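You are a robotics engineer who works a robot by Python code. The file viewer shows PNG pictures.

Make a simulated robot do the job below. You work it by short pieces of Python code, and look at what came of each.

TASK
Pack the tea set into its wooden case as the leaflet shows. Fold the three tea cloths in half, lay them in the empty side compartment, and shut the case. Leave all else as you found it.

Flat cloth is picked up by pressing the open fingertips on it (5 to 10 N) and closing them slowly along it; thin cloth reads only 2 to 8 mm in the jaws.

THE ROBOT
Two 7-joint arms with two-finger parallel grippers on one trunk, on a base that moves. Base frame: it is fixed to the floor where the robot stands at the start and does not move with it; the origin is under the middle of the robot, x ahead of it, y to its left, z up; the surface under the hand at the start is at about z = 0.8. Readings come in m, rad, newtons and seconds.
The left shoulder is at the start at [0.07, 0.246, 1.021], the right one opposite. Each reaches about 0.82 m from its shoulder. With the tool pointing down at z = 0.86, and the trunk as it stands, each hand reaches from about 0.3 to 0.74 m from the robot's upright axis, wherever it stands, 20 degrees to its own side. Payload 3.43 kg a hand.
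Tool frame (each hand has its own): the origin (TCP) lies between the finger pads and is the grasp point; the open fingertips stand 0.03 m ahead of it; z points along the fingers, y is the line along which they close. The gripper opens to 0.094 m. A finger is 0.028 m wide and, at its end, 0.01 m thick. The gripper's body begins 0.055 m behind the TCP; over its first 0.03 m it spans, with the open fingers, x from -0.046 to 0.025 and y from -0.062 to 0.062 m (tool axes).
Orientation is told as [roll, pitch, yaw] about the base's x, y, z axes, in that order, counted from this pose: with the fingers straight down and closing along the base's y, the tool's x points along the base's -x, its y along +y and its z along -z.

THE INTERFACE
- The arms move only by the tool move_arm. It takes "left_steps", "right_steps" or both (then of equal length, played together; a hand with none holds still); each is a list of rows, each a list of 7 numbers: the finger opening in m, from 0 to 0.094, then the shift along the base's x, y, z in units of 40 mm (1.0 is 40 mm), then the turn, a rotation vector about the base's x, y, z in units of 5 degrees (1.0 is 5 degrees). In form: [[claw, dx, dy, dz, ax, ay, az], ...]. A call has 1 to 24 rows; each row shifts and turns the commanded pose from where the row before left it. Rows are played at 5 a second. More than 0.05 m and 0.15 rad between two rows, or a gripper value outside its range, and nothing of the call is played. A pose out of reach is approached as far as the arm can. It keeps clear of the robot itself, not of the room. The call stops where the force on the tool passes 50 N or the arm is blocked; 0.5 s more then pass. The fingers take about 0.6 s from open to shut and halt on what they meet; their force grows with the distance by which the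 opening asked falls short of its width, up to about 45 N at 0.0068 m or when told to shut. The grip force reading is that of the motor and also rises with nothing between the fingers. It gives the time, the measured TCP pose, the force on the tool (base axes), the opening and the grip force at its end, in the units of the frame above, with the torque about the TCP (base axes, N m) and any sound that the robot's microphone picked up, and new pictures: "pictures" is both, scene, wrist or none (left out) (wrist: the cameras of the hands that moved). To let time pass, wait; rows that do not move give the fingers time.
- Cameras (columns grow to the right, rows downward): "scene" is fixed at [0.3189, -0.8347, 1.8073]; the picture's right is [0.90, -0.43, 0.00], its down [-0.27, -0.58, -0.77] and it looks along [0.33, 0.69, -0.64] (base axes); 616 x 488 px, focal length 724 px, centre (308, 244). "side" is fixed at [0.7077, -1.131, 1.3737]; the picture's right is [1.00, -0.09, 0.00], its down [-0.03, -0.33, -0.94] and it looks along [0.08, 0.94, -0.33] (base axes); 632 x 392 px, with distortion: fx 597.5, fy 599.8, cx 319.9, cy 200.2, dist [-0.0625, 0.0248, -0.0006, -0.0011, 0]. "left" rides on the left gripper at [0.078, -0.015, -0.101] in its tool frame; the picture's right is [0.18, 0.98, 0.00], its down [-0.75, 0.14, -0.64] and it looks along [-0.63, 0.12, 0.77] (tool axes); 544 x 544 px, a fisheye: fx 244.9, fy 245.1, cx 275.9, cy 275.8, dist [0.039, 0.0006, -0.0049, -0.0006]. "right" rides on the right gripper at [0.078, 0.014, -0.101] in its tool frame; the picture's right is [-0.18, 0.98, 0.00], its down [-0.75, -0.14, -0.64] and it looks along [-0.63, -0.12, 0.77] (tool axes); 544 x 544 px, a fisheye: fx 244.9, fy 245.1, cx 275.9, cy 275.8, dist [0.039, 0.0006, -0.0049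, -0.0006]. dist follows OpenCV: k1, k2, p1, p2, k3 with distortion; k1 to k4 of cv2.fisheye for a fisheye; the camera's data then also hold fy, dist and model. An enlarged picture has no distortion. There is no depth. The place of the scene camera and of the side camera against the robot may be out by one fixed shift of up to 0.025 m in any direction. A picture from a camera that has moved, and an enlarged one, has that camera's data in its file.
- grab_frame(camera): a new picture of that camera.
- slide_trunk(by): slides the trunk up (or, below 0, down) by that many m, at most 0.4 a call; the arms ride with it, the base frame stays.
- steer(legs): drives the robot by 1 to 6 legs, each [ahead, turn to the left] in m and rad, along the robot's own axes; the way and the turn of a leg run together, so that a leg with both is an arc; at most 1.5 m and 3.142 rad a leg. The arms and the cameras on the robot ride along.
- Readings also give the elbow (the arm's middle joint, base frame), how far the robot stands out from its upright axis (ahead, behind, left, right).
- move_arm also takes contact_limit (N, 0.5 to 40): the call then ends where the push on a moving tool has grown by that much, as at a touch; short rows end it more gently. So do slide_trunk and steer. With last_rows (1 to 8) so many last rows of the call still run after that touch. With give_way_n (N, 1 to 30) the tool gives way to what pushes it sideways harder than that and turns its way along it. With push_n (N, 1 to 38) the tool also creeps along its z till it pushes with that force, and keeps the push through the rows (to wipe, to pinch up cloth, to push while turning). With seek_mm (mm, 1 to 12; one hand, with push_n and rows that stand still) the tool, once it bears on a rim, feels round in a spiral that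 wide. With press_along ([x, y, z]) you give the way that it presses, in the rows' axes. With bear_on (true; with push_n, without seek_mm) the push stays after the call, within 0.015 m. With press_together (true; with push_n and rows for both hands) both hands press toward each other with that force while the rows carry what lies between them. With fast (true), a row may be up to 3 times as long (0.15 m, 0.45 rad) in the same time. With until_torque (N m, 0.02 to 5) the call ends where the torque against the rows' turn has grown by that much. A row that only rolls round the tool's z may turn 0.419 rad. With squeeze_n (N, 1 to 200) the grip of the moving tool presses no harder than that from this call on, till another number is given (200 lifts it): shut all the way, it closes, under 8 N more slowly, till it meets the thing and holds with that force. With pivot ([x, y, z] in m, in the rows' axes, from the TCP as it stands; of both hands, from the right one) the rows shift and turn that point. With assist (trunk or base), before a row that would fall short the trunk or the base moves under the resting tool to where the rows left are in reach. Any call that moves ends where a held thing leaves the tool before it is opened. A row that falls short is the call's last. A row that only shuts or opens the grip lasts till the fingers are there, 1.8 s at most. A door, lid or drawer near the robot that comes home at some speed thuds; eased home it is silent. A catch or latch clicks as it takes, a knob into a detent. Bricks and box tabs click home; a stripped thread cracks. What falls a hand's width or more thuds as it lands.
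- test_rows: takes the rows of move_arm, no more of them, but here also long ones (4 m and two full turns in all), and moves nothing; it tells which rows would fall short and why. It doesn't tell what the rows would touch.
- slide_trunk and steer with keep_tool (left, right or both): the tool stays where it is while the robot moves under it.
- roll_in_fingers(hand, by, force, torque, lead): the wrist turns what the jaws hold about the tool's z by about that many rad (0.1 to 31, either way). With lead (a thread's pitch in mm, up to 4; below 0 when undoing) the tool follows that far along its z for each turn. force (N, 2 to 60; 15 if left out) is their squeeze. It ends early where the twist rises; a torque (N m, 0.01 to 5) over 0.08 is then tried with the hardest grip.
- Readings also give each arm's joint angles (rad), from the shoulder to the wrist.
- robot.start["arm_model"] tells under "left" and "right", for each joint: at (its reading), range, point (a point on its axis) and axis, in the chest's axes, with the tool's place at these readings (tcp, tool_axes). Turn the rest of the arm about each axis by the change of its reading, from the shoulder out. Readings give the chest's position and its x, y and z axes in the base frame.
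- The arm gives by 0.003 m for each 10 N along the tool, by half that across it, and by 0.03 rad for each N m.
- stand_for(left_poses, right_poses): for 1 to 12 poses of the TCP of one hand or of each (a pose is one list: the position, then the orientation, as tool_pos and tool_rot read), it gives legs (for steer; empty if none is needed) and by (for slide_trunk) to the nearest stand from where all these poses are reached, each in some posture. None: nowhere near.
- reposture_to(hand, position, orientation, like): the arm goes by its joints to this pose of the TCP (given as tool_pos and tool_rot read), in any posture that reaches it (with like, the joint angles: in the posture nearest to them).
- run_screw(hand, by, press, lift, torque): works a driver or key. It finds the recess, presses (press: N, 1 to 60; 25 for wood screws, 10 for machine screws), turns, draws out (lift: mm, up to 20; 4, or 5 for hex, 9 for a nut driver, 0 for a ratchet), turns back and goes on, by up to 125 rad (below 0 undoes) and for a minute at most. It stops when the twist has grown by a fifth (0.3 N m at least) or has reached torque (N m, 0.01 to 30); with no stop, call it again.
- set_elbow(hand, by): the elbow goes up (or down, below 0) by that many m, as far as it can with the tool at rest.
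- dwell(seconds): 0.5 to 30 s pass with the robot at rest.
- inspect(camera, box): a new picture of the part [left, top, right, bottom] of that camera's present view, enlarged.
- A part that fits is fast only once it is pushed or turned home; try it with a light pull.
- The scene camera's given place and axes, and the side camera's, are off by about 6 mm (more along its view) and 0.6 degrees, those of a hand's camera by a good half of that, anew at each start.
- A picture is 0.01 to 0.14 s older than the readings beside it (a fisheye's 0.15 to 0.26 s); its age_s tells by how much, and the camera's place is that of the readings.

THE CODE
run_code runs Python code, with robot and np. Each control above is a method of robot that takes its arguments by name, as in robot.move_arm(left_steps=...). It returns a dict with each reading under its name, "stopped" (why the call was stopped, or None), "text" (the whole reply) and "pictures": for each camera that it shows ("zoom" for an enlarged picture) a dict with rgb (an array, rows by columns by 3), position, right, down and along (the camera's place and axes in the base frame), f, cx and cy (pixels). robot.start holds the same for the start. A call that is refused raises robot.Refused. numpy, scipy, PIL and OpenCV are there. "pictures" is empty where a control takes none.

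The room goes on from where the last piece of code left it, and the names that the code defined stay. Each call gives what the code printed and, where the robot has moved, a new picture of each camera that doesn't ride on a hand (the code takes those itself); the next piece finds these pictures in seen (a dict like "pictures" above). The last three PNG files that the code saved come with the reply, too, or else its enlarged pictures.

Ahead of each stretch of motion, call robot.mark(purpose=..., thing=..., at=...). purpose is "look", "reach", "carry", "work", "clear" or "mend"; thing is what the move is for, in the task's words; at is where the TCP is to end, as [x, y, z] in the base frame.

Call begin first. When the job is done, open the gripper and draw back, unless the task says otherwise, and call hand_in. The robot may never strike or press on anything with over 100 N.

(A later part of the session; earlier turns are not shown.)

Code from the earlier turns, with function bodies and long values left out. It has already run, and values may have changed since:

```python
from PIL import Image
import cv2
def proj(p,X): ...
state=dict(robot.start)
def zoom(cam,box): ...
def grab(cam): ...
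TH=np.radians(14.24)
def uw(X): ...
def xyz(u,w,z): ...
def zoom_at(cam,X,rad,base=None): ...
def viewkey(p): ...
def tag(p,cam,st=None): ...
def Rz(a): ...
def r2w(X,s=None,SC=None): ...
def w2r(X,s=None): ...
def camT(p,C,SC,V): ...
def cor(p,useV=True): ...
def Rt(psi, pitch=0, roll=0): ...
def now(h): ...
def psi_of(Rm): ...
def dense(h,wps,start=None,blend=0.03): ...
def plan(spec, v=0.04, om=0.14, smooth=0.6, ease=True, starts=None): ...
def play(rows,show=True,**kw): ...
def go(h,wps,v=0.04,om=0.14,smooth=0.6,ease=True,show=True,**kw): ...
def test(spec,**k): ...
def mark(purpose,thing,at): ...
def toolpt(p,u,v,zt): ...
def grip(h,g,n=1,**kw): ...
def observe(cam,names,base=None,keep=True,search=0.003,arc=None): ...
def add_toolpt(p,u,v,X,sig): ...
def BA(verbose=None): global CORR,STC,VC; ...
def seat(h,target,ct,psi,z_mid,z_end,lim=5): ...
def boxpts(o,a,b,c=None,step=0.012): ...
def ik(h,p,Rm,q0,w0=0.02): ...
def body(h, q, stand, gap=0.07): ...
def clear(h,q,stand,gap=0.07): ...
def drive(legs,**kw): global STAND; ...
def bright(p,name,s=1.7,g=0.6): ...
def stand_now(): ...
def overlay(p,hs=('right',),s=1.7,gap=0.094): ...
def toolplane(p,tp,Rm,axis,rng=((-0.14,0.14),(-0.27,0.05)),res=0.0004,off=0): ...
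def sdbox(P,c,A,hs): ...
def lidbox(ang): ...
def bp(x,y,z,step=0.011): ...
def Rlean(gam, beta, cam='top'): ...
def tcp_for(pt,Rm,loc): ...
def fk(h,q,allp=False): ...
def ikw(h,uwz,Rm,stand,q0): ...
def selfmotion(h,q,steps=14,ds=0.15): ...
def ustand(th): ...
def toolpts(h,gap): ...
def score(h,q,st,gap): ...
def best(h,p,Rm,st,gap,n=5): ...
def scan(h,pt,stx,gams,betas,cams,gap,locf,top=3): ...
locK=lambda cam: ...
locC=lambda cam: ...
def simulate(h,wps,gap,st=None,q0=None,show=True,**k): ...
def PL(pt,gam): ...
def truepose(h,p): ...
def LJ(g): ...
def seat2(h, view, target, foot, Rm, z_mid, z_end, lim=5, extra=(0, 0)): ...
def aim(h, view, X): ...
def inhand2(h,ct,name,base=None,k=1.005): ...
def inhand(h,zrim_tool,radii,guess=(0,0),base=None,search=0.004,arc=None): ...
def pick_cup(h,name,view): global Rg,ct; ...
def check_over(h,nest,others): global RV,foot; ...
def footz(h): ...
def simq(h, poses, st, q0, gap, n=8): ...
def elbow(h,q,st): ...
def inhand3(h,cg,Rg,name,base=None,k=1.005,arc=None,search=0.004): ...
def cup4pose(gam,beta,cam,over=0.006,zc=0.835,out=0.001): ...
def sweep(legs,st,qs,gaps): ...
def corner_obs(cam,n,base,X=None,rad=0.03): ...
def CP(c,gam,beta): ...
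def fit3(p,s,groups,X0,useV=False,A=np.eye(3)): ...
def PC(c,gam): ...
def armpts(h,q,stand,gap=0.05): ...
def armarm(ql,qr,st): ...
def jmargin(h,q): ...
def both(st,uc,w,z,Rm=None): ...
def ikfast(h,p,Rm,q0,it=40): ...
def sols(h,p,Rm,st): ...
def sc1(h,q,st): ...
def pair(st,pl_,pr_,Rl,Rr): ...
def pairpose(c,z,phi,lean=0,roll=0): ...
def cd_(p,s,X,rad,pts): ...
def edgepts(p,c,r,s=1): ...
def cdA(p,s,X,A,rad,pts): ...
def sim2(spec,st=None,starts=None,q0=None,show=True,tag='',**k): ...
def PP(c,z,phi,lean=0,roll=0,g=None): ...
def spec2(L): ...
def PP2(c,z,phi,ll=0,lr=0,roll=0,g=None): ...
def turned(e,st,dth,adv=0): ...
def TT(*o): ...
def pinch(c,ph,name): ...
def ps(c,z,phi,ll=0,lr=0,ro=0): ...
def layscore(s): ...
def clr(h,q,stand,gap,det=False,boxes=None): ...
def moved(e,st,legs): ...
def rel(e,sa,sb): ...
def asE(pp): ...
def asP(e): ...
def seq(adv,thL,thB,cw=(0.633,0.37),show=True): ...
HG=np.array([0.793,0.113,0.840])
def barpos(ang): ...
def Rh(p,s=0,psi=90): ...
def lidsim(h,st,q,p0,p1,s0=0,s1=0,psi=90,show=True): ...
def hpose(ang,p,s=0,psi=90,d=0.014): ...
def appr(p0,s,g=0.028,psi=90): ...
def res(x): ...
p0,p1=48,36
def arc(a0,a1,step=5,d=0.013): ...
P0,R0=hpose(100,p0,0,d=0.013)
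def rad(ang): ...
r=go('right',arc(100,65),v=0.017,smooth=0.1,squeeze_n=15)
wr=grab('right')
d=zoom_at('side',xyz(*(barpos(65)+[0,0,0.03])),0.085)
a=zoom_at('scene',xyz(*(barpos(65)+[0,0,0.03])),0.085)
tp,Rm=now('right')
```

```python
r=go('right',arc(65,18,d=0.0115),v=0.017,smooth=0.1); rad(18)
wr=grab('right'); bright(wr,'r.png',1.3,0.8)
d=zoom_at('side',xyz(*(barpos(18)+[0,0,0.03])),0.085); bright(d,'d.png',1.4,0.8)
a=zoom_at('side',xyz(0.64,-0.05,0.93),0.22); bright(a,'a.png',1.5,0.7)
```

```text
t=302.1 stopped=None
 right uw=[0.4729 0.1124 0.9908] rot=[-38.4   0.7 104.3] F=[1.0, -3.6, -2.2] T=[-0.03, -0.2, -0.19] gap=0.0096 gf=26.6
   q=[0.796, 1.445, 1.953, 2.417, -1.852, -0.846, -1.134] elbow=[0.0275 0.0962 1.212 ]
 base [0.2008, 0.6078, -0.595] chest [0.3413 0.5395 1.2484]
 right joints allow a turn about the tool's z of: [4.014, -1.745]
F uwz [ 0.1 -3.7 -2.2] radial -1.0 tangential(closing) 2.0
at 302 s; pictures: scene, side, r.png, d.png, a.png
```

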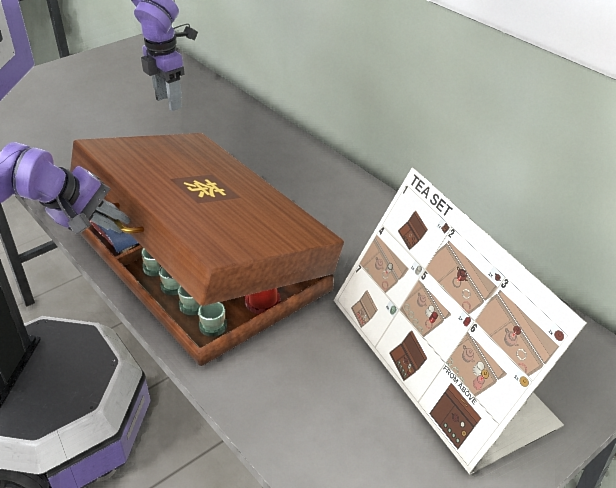

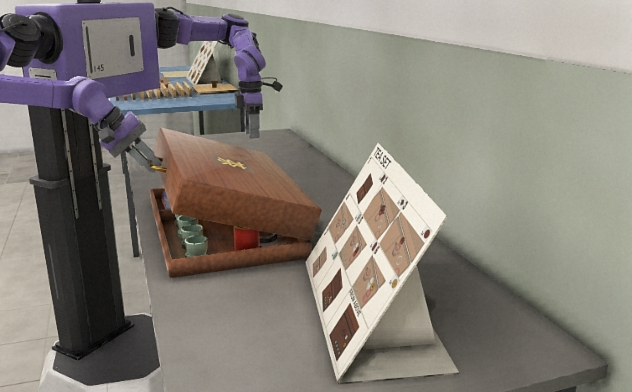

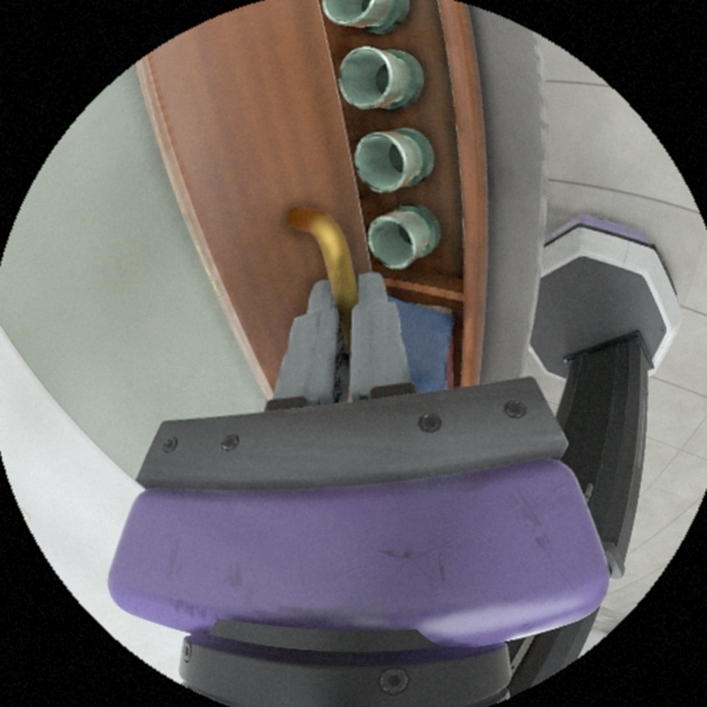

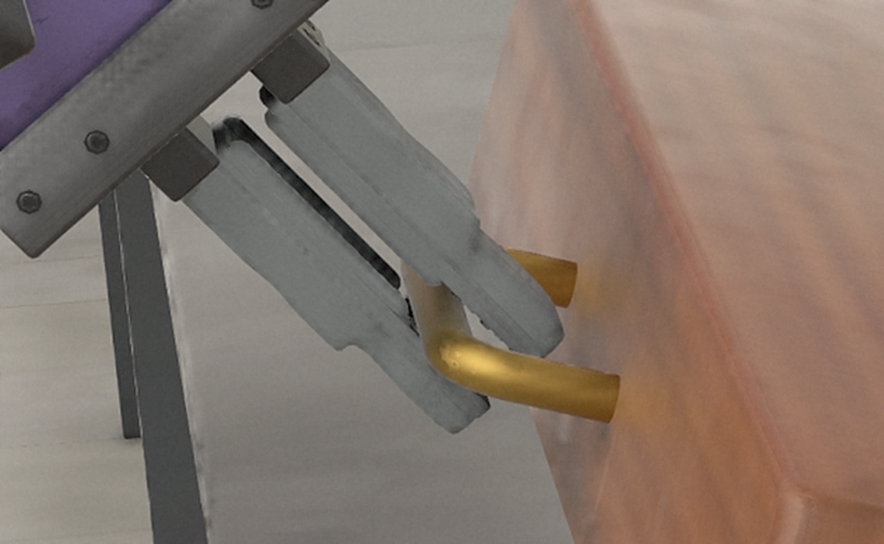

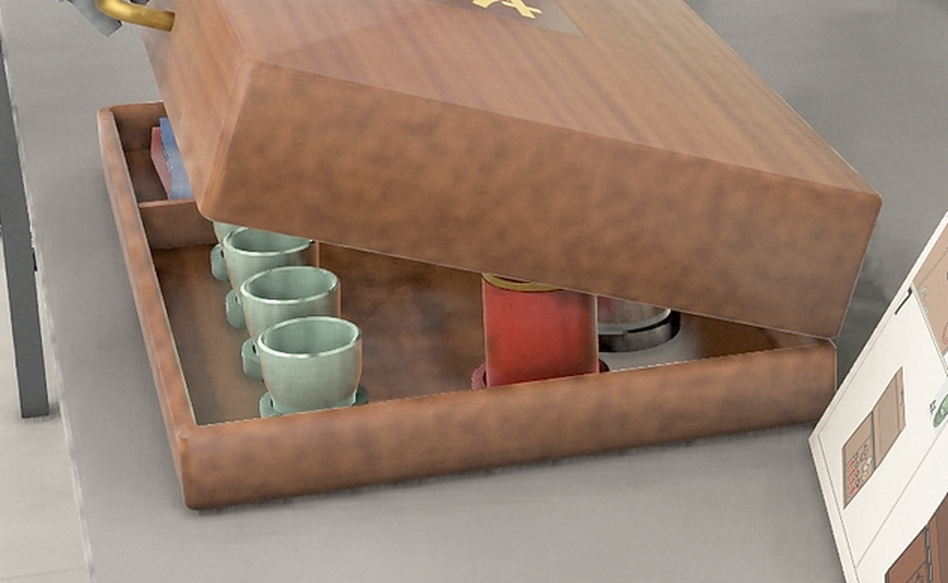

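```python
r=go('right',arc(18,4,step=3,d=0.0115),v=0.012,smooth=0.1); rad(4)
if r['stopped'] is None:
    r=go('right',arc(4,-1.2,step=1.5,d=0.0115),v=0.0035,smooth=0.1,ease=False,contact_limit=6); rad(0)
tp,Rm=now('right'); print('bar',uw(tp+Rm@[0,0,0.0125]),barpos(0))
wr=grab('right'); bright(wr,'r.png',1.3,0.8)
wl=grab('left'); bright(wl,'l.png',1.3,0.8)
a=zoom_at('side',xyz(0.62,-0.05,0.91),0.22); bright(a,'a.png',1.5,0.7)
```

```text
t=304.3 stopped=None
 right uw=[0.4491 0.1125 0.9105] rot=[-36.5   0.7 104.3] F=[-3.1, -7.1, -0.6] T=[-0.33, -0.19, 0.02] gap=0.0096 gf=26.4
   q=[0.593, 1.41, 1.911, 2.311, -2.101, -0.693, -1.164] elbow=[0.0266 0.1006 1.192 ]
 base [0.2008, 0.6078, -0.595] chest [0.3403 0.5393 1.2481]
 right joints allow a turn about the tool's z of: [4.189, -1.745]
F uwz [-4.8 -6.1 -0.6] radial 4.6 tangential(closing) 1.4
t=306.3 stopped=stopped in row 7 (right hand): the force on the tool changed by as much as was asked; the commanded pose now lies on the row's line, as far along as the tool got
 right uw=[0.4468 0.1125 0.8941] rot=[-35.6   0.8 104.5] F=[-1.9, -2.2, -3.1] T=[-0.15, -0.09, -0.06] gap=0.0096 gf=26.3
   q=[0.588, 1.386, 1.883, 2.276, -2.129, -0.681, -1.171] elbow=[0.0304 0.0996 1.186 ]
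 base [0.2009, 0.6078, -0.593] chest [0.3408 0.5399 1.2481]
 right joints allow a turn about the tool's z of: [4.189, -1.92] | stopped in row 7 (right hand): the force on the tool changed by as much as was asked; the commanded pose now lies on the row's line, as far along as the tool got
F uwz [-2.4 -1.7 -3.1] radial 2.0 tangential(closing) 3.3
bar [0.4526 0.1118 0.8839] [0.453  0.113  0.8769]
at 306 s; pictures: scene, side, r.png, l.png, a.png
```

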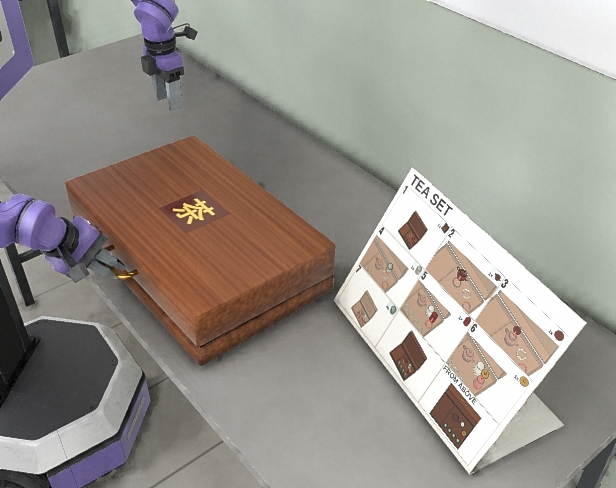

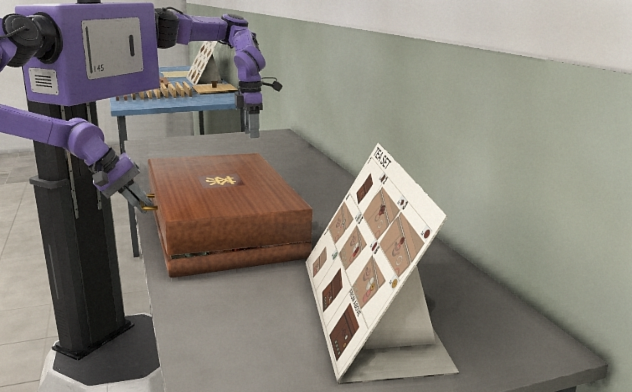

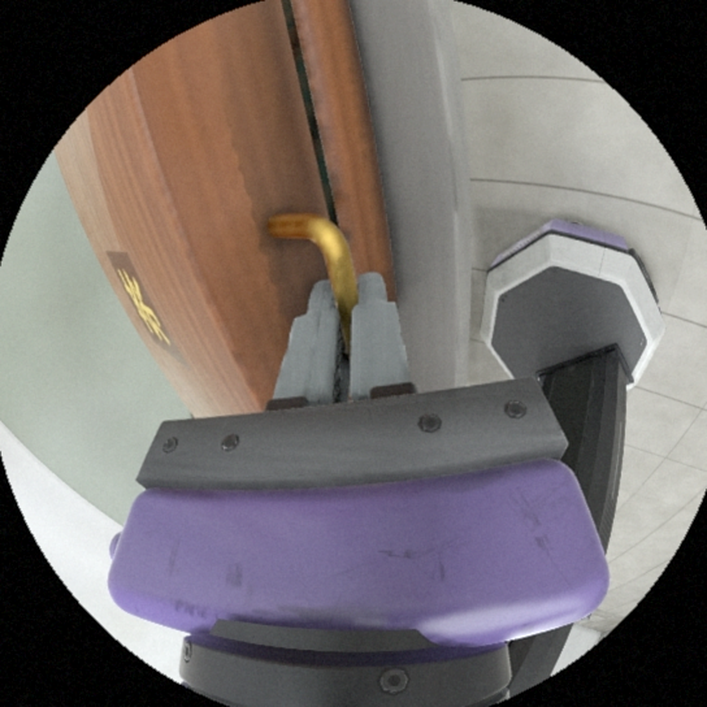

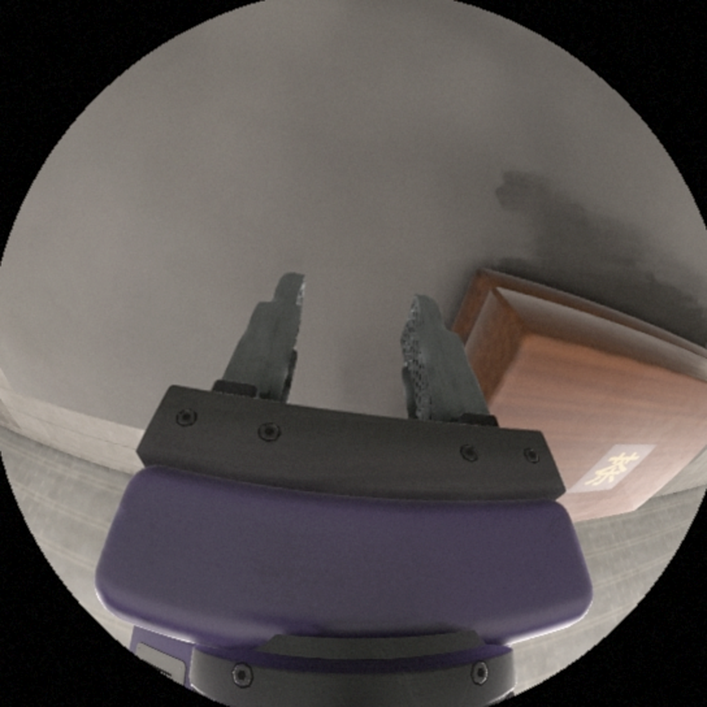

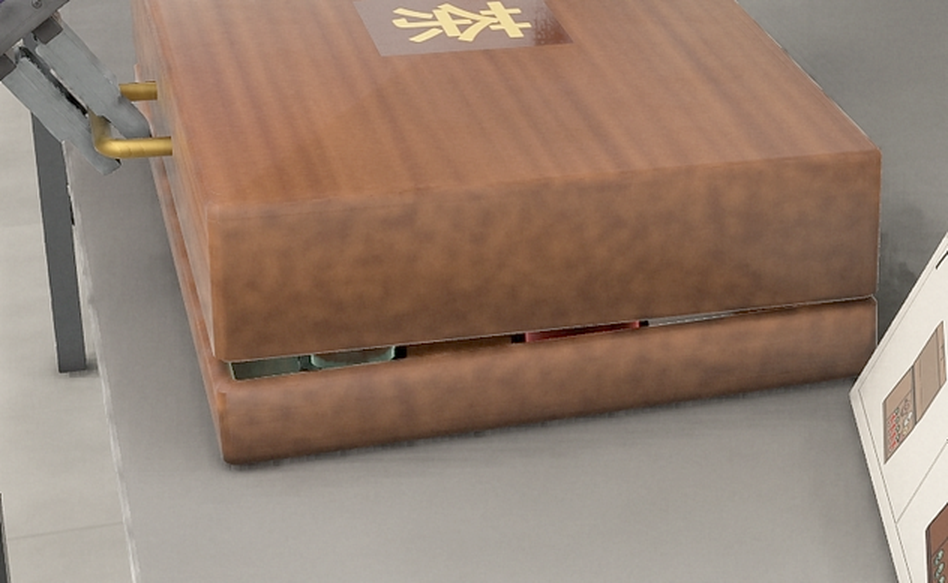

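```python
p=uw(now('right')[0])
r=go('right',[(p+[-0.0008,-0.0004,-0.0145],)],v=0.003,smooth=0.1,ease=False,contact_limit=10); rad(0)
print(uw(now('right')[0])-p)
wr=grab('right'); bright(wr,'r.png',1.3,0.8)
a=zoom_at('side',xyz(0.62,-0.05,0.91),0.22); bright(a,'a.png',1.5,0.7)
```

```text
t=307.6 stopped=None
 right uw=[0.4455 0.1126 0.8828] rot=[-36.    0.9 104.4] F=[-3.6, -4.6, 4.8] T=[0.02, -0.13, -0.02] gap=0.0096 gf=25.6
   q=[0.574, 1.37, 1.866, 2.248, -2.176, -0.648, -1.169] elbow=[0.0314 0.0993 1.181 ]
 base [0.2008, 0.6078, -0.595] chest [0.3403 0.5404 1.2483]
 right joints allow a turn about the tool's z of: [4.363, -1.92]
F uwz [-4.6 -3.6  4.8] radial 5.1 tangential(closing) -4.3
[-0.0013  0.     -0.0113]
at 308 s; pictures: scene, side, r.png, a.png
```

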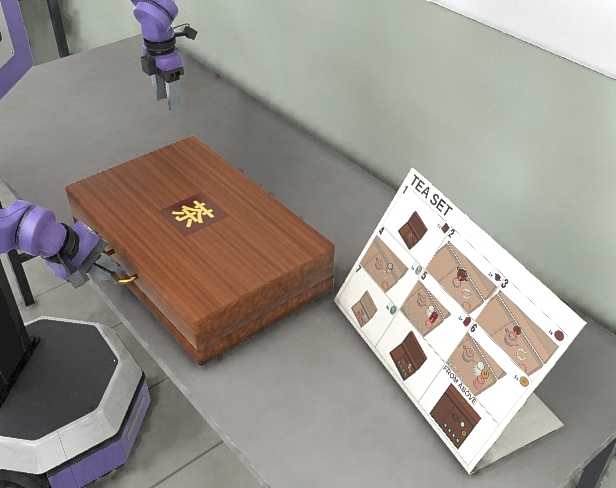

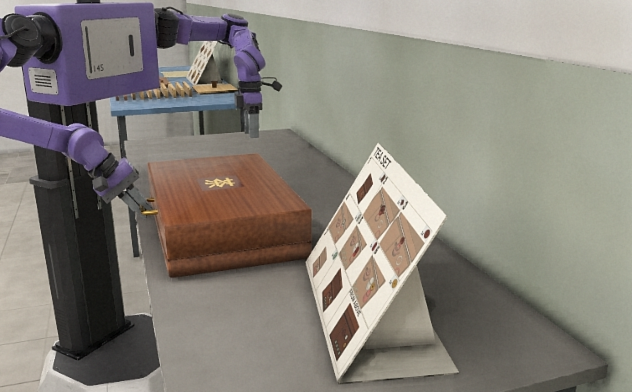

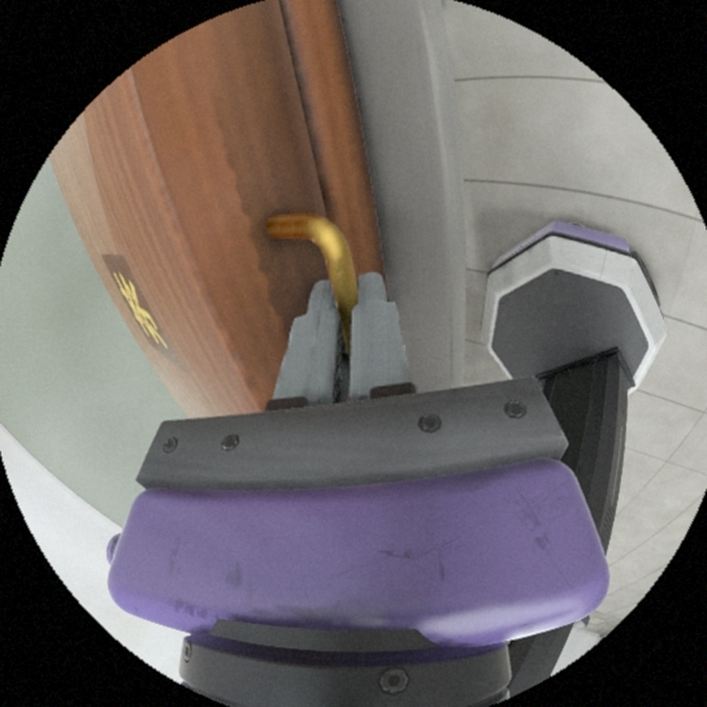

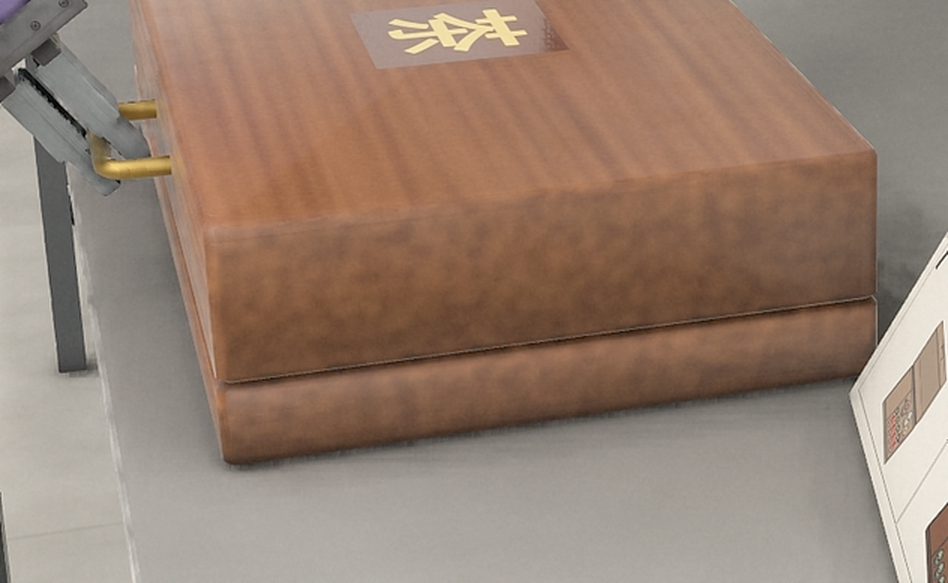

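```python
tp,Rm=now('right'); p=uw(tp); zb=-(Rz(-TH)@Rm[:,2])
wps=[(p+0.032*zb,Rm,0.021),(p+0.06*zb+[0,-0.025,0.005],Rm,0.045),((0.375,0.01,0.985),Rh(22),0.08)]
simulate('right',wps,0.03,v=0.025,smooth=0.3); test({'right':wps},v=0.025,smooth=0.3)
mark('clear','case lid handle',wps[-1][0])
r=grip('right',0.021,n=2)
r=go('right',wps,v=0.025,smooth=0.3)
a=zoom_at('side',xyz(0.62,0.0,0.91),0.25); bright(a,'a.png',1.5,0.7)
b=zoom_at('scene',xyz(0.62,0.11,0.9),0.32); bright(b,'b.png',1.5,0.8)
wr=grab('right'); bright(wr,'r.png',1.5,0.8)
```

```text
sim: max err 0.0001 q end [ 0.77  1.62  2.08  2.19 -1.31 -1.11 -1.56] {'fin-wN': (0.042, 0), 'fin-case': (0.065, 0), 'fin-div': (0.065, 0), 'body-wN': (0.125, 0), 'body-div': (0.128, 0)}
9 rows: every row is in reach
t=309.7 stopped=None
 right uw=[0.4469 0.1133 0.8817] rot=[-35.6   0.6 104.5] F=[-1.8, -0.6, 0.7] T=[0.08, -0.13, -0.1] gap=0.0208 gf=0.0
   q=[0.581, 1.365, 1.861, 2.244, -2.161, -0.656, -1.175] elbow=[0.0333 0.0988 1.18  ]
 base [0.2008, 0.6078, -0.595] chest [0.3412 0.5407 1.2481]
 left_mean force: [0.12, -0.56, 0.01] | right_mean force: [-1.71, -0.4, 0.24] | right joints allow a turn about the tool's z of: [4.363, -1.92]
t=312.0 stopped=None
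 right uw=[0.3771 0.0112 0.9816] rot=[-22.5   0.1 104.1] F=[-1.4, 0.0, 0.3] T=[-0.01, -0.14, -0.11] gap=0.0800 gf=0.0
   q=[0.831, 1.616, 2.009, 2.189, -1.318, -1.087, -1.569] elbow=[-0.001   0.1179  1.248 ]
 base [0.2008, 0.6078, -0.595] chest [0.3411 0.5406 1.2481]
 right joints allow a turn about the tool's z of: [4.538, -1.396]
at 312 s; pictures: scene, side, a.png, b.png, r.png
```

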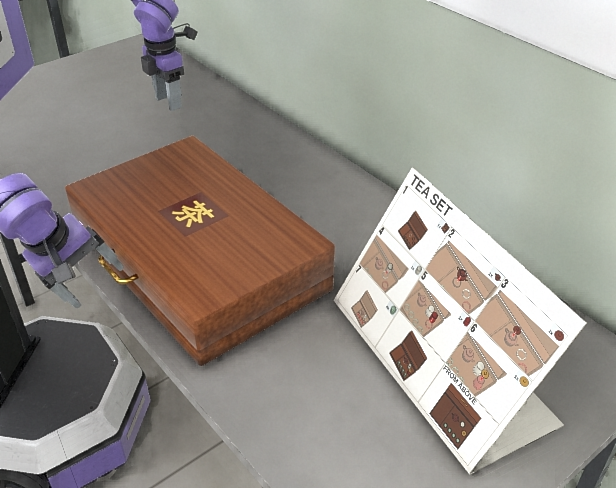

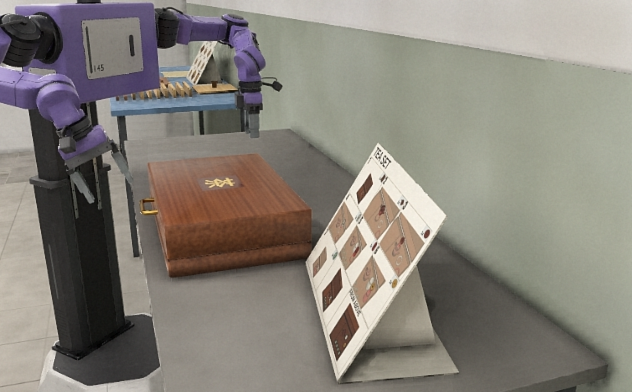

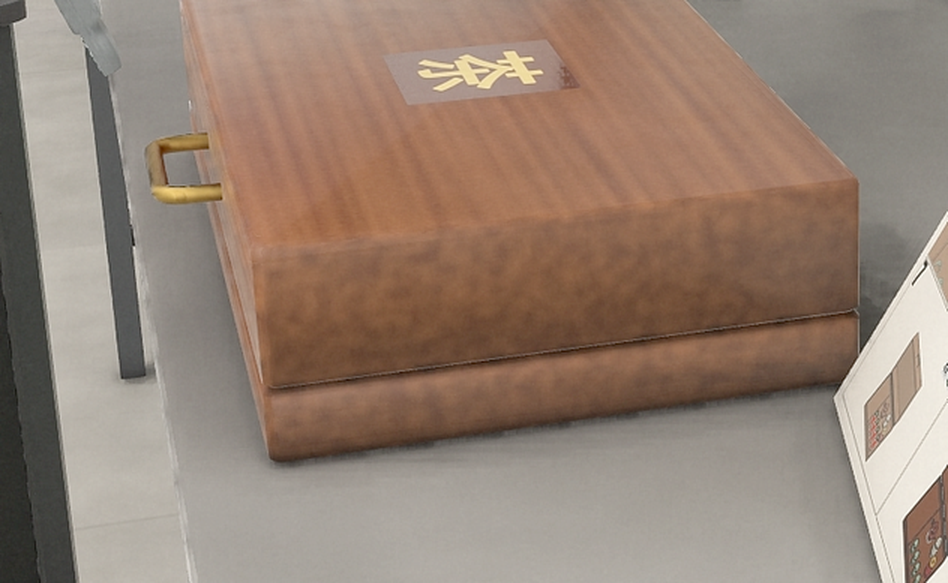

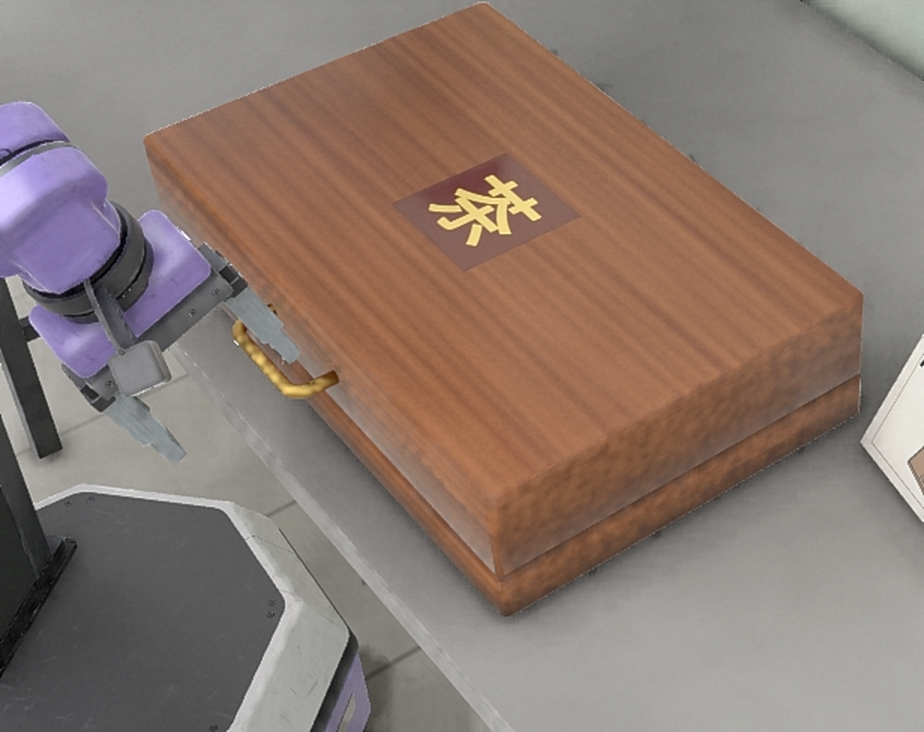

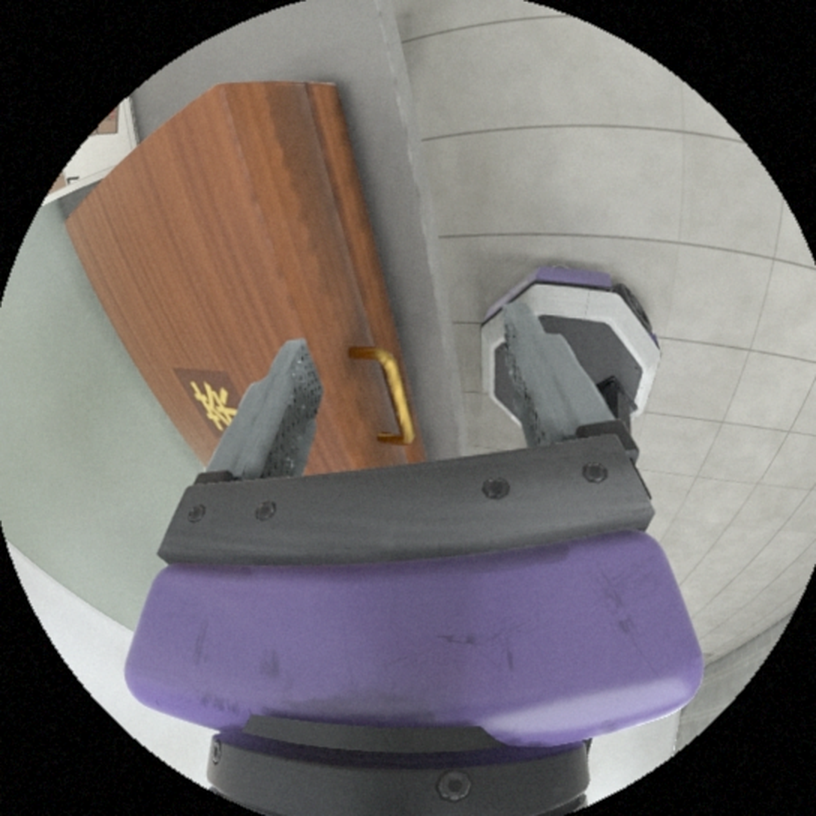

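```python
c=zoom('left',[310,180,500,370]); bright(c,'c.png',1.4,0.7)
s0=robot.start['pictures']['scene']['rgb']; s1=grab('scene')['rgb']
Image.fromarray(np.hstack([s0,s1])).save('cmp.png')
Image.fromarray(((s0.astype(float)+s1)/2).astype(np.uint8)).resize((1109,878),Image.LANCZOS).save('mix.png')
print(state['left_finger_gap'],state['right_finger_gap'],uw(now('left')[0]),uw(now('right')[0]))
```

```text
0.0502 0.08 [0.7998 0.4745 0.9707] [0.3759 0.0104 0.9816]
at 312 s; pictures: c.png, cmp.png, mix.png
```

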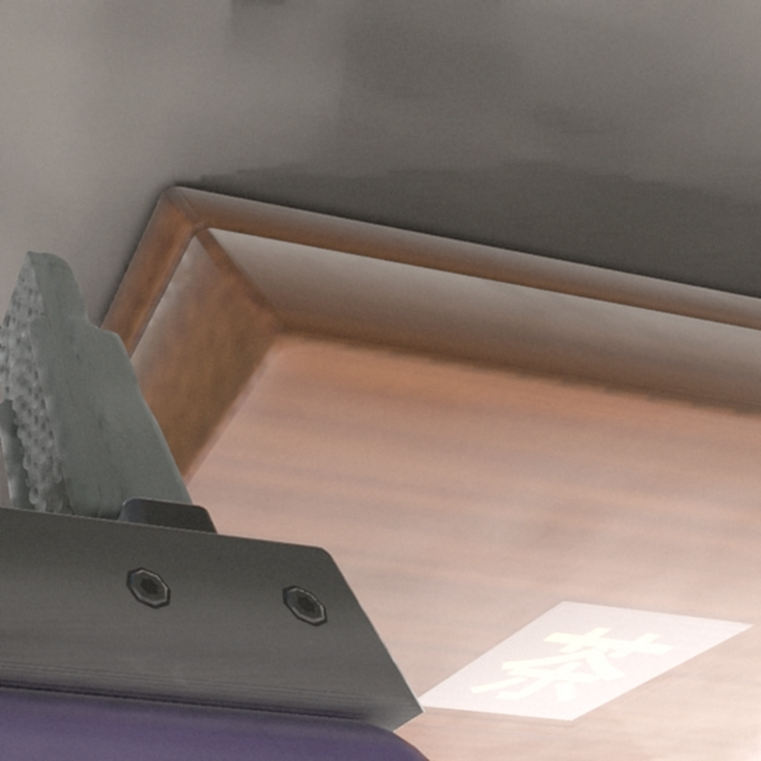

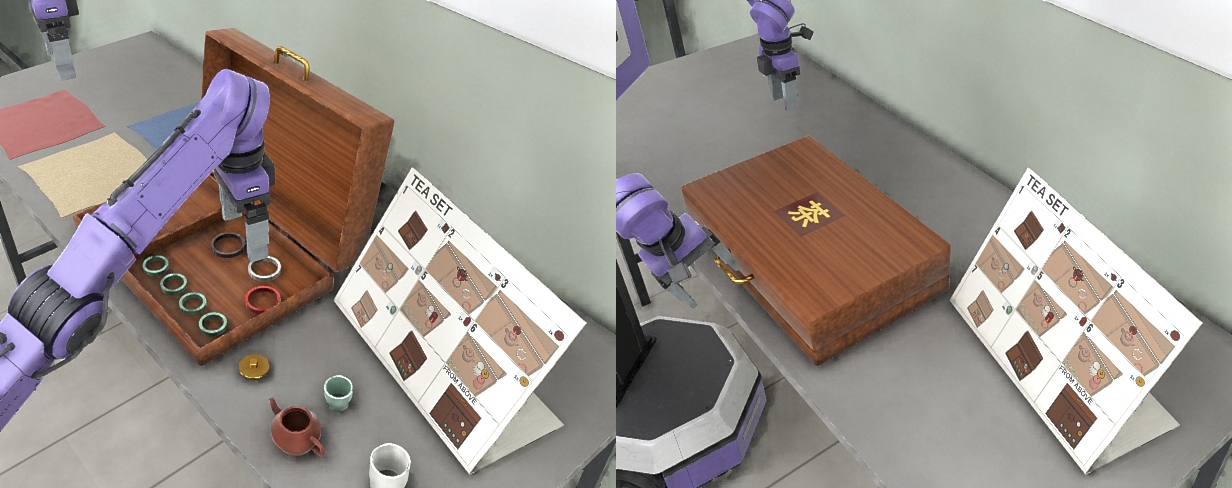

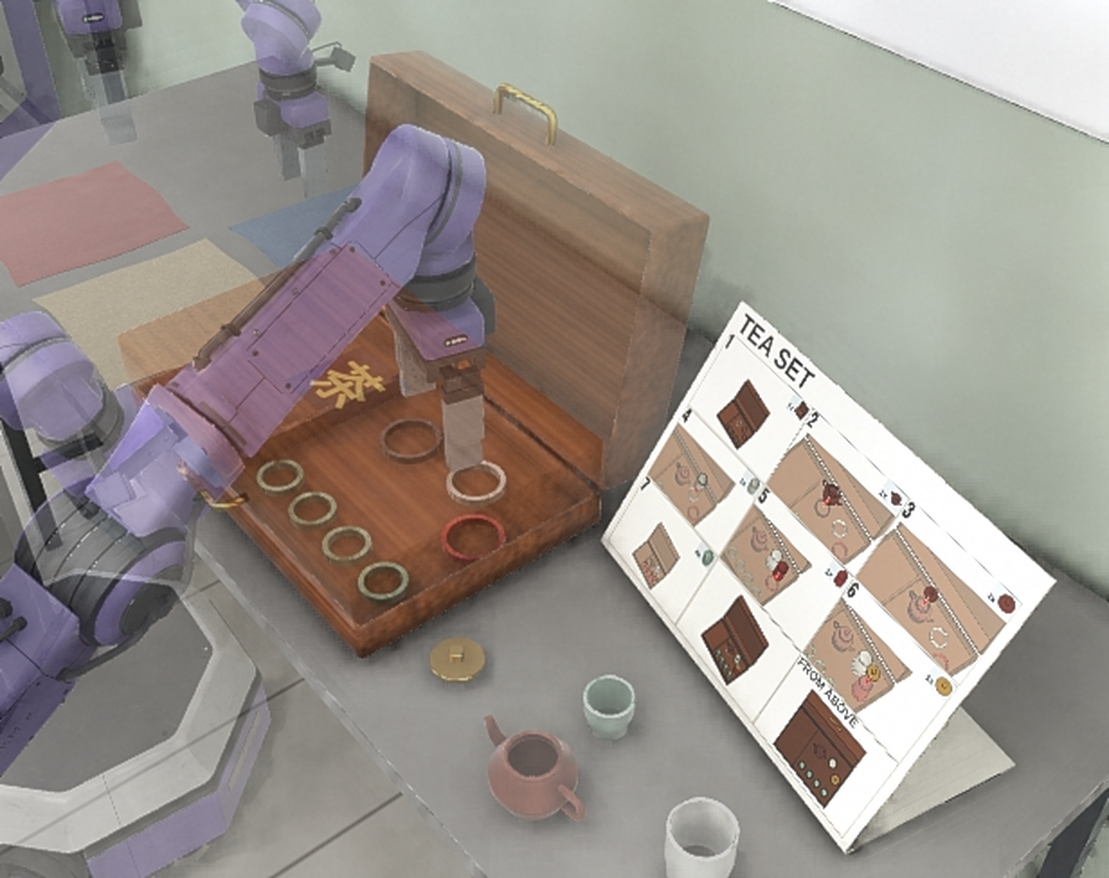

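Request:
hand_in()

```text
Handed in.
```

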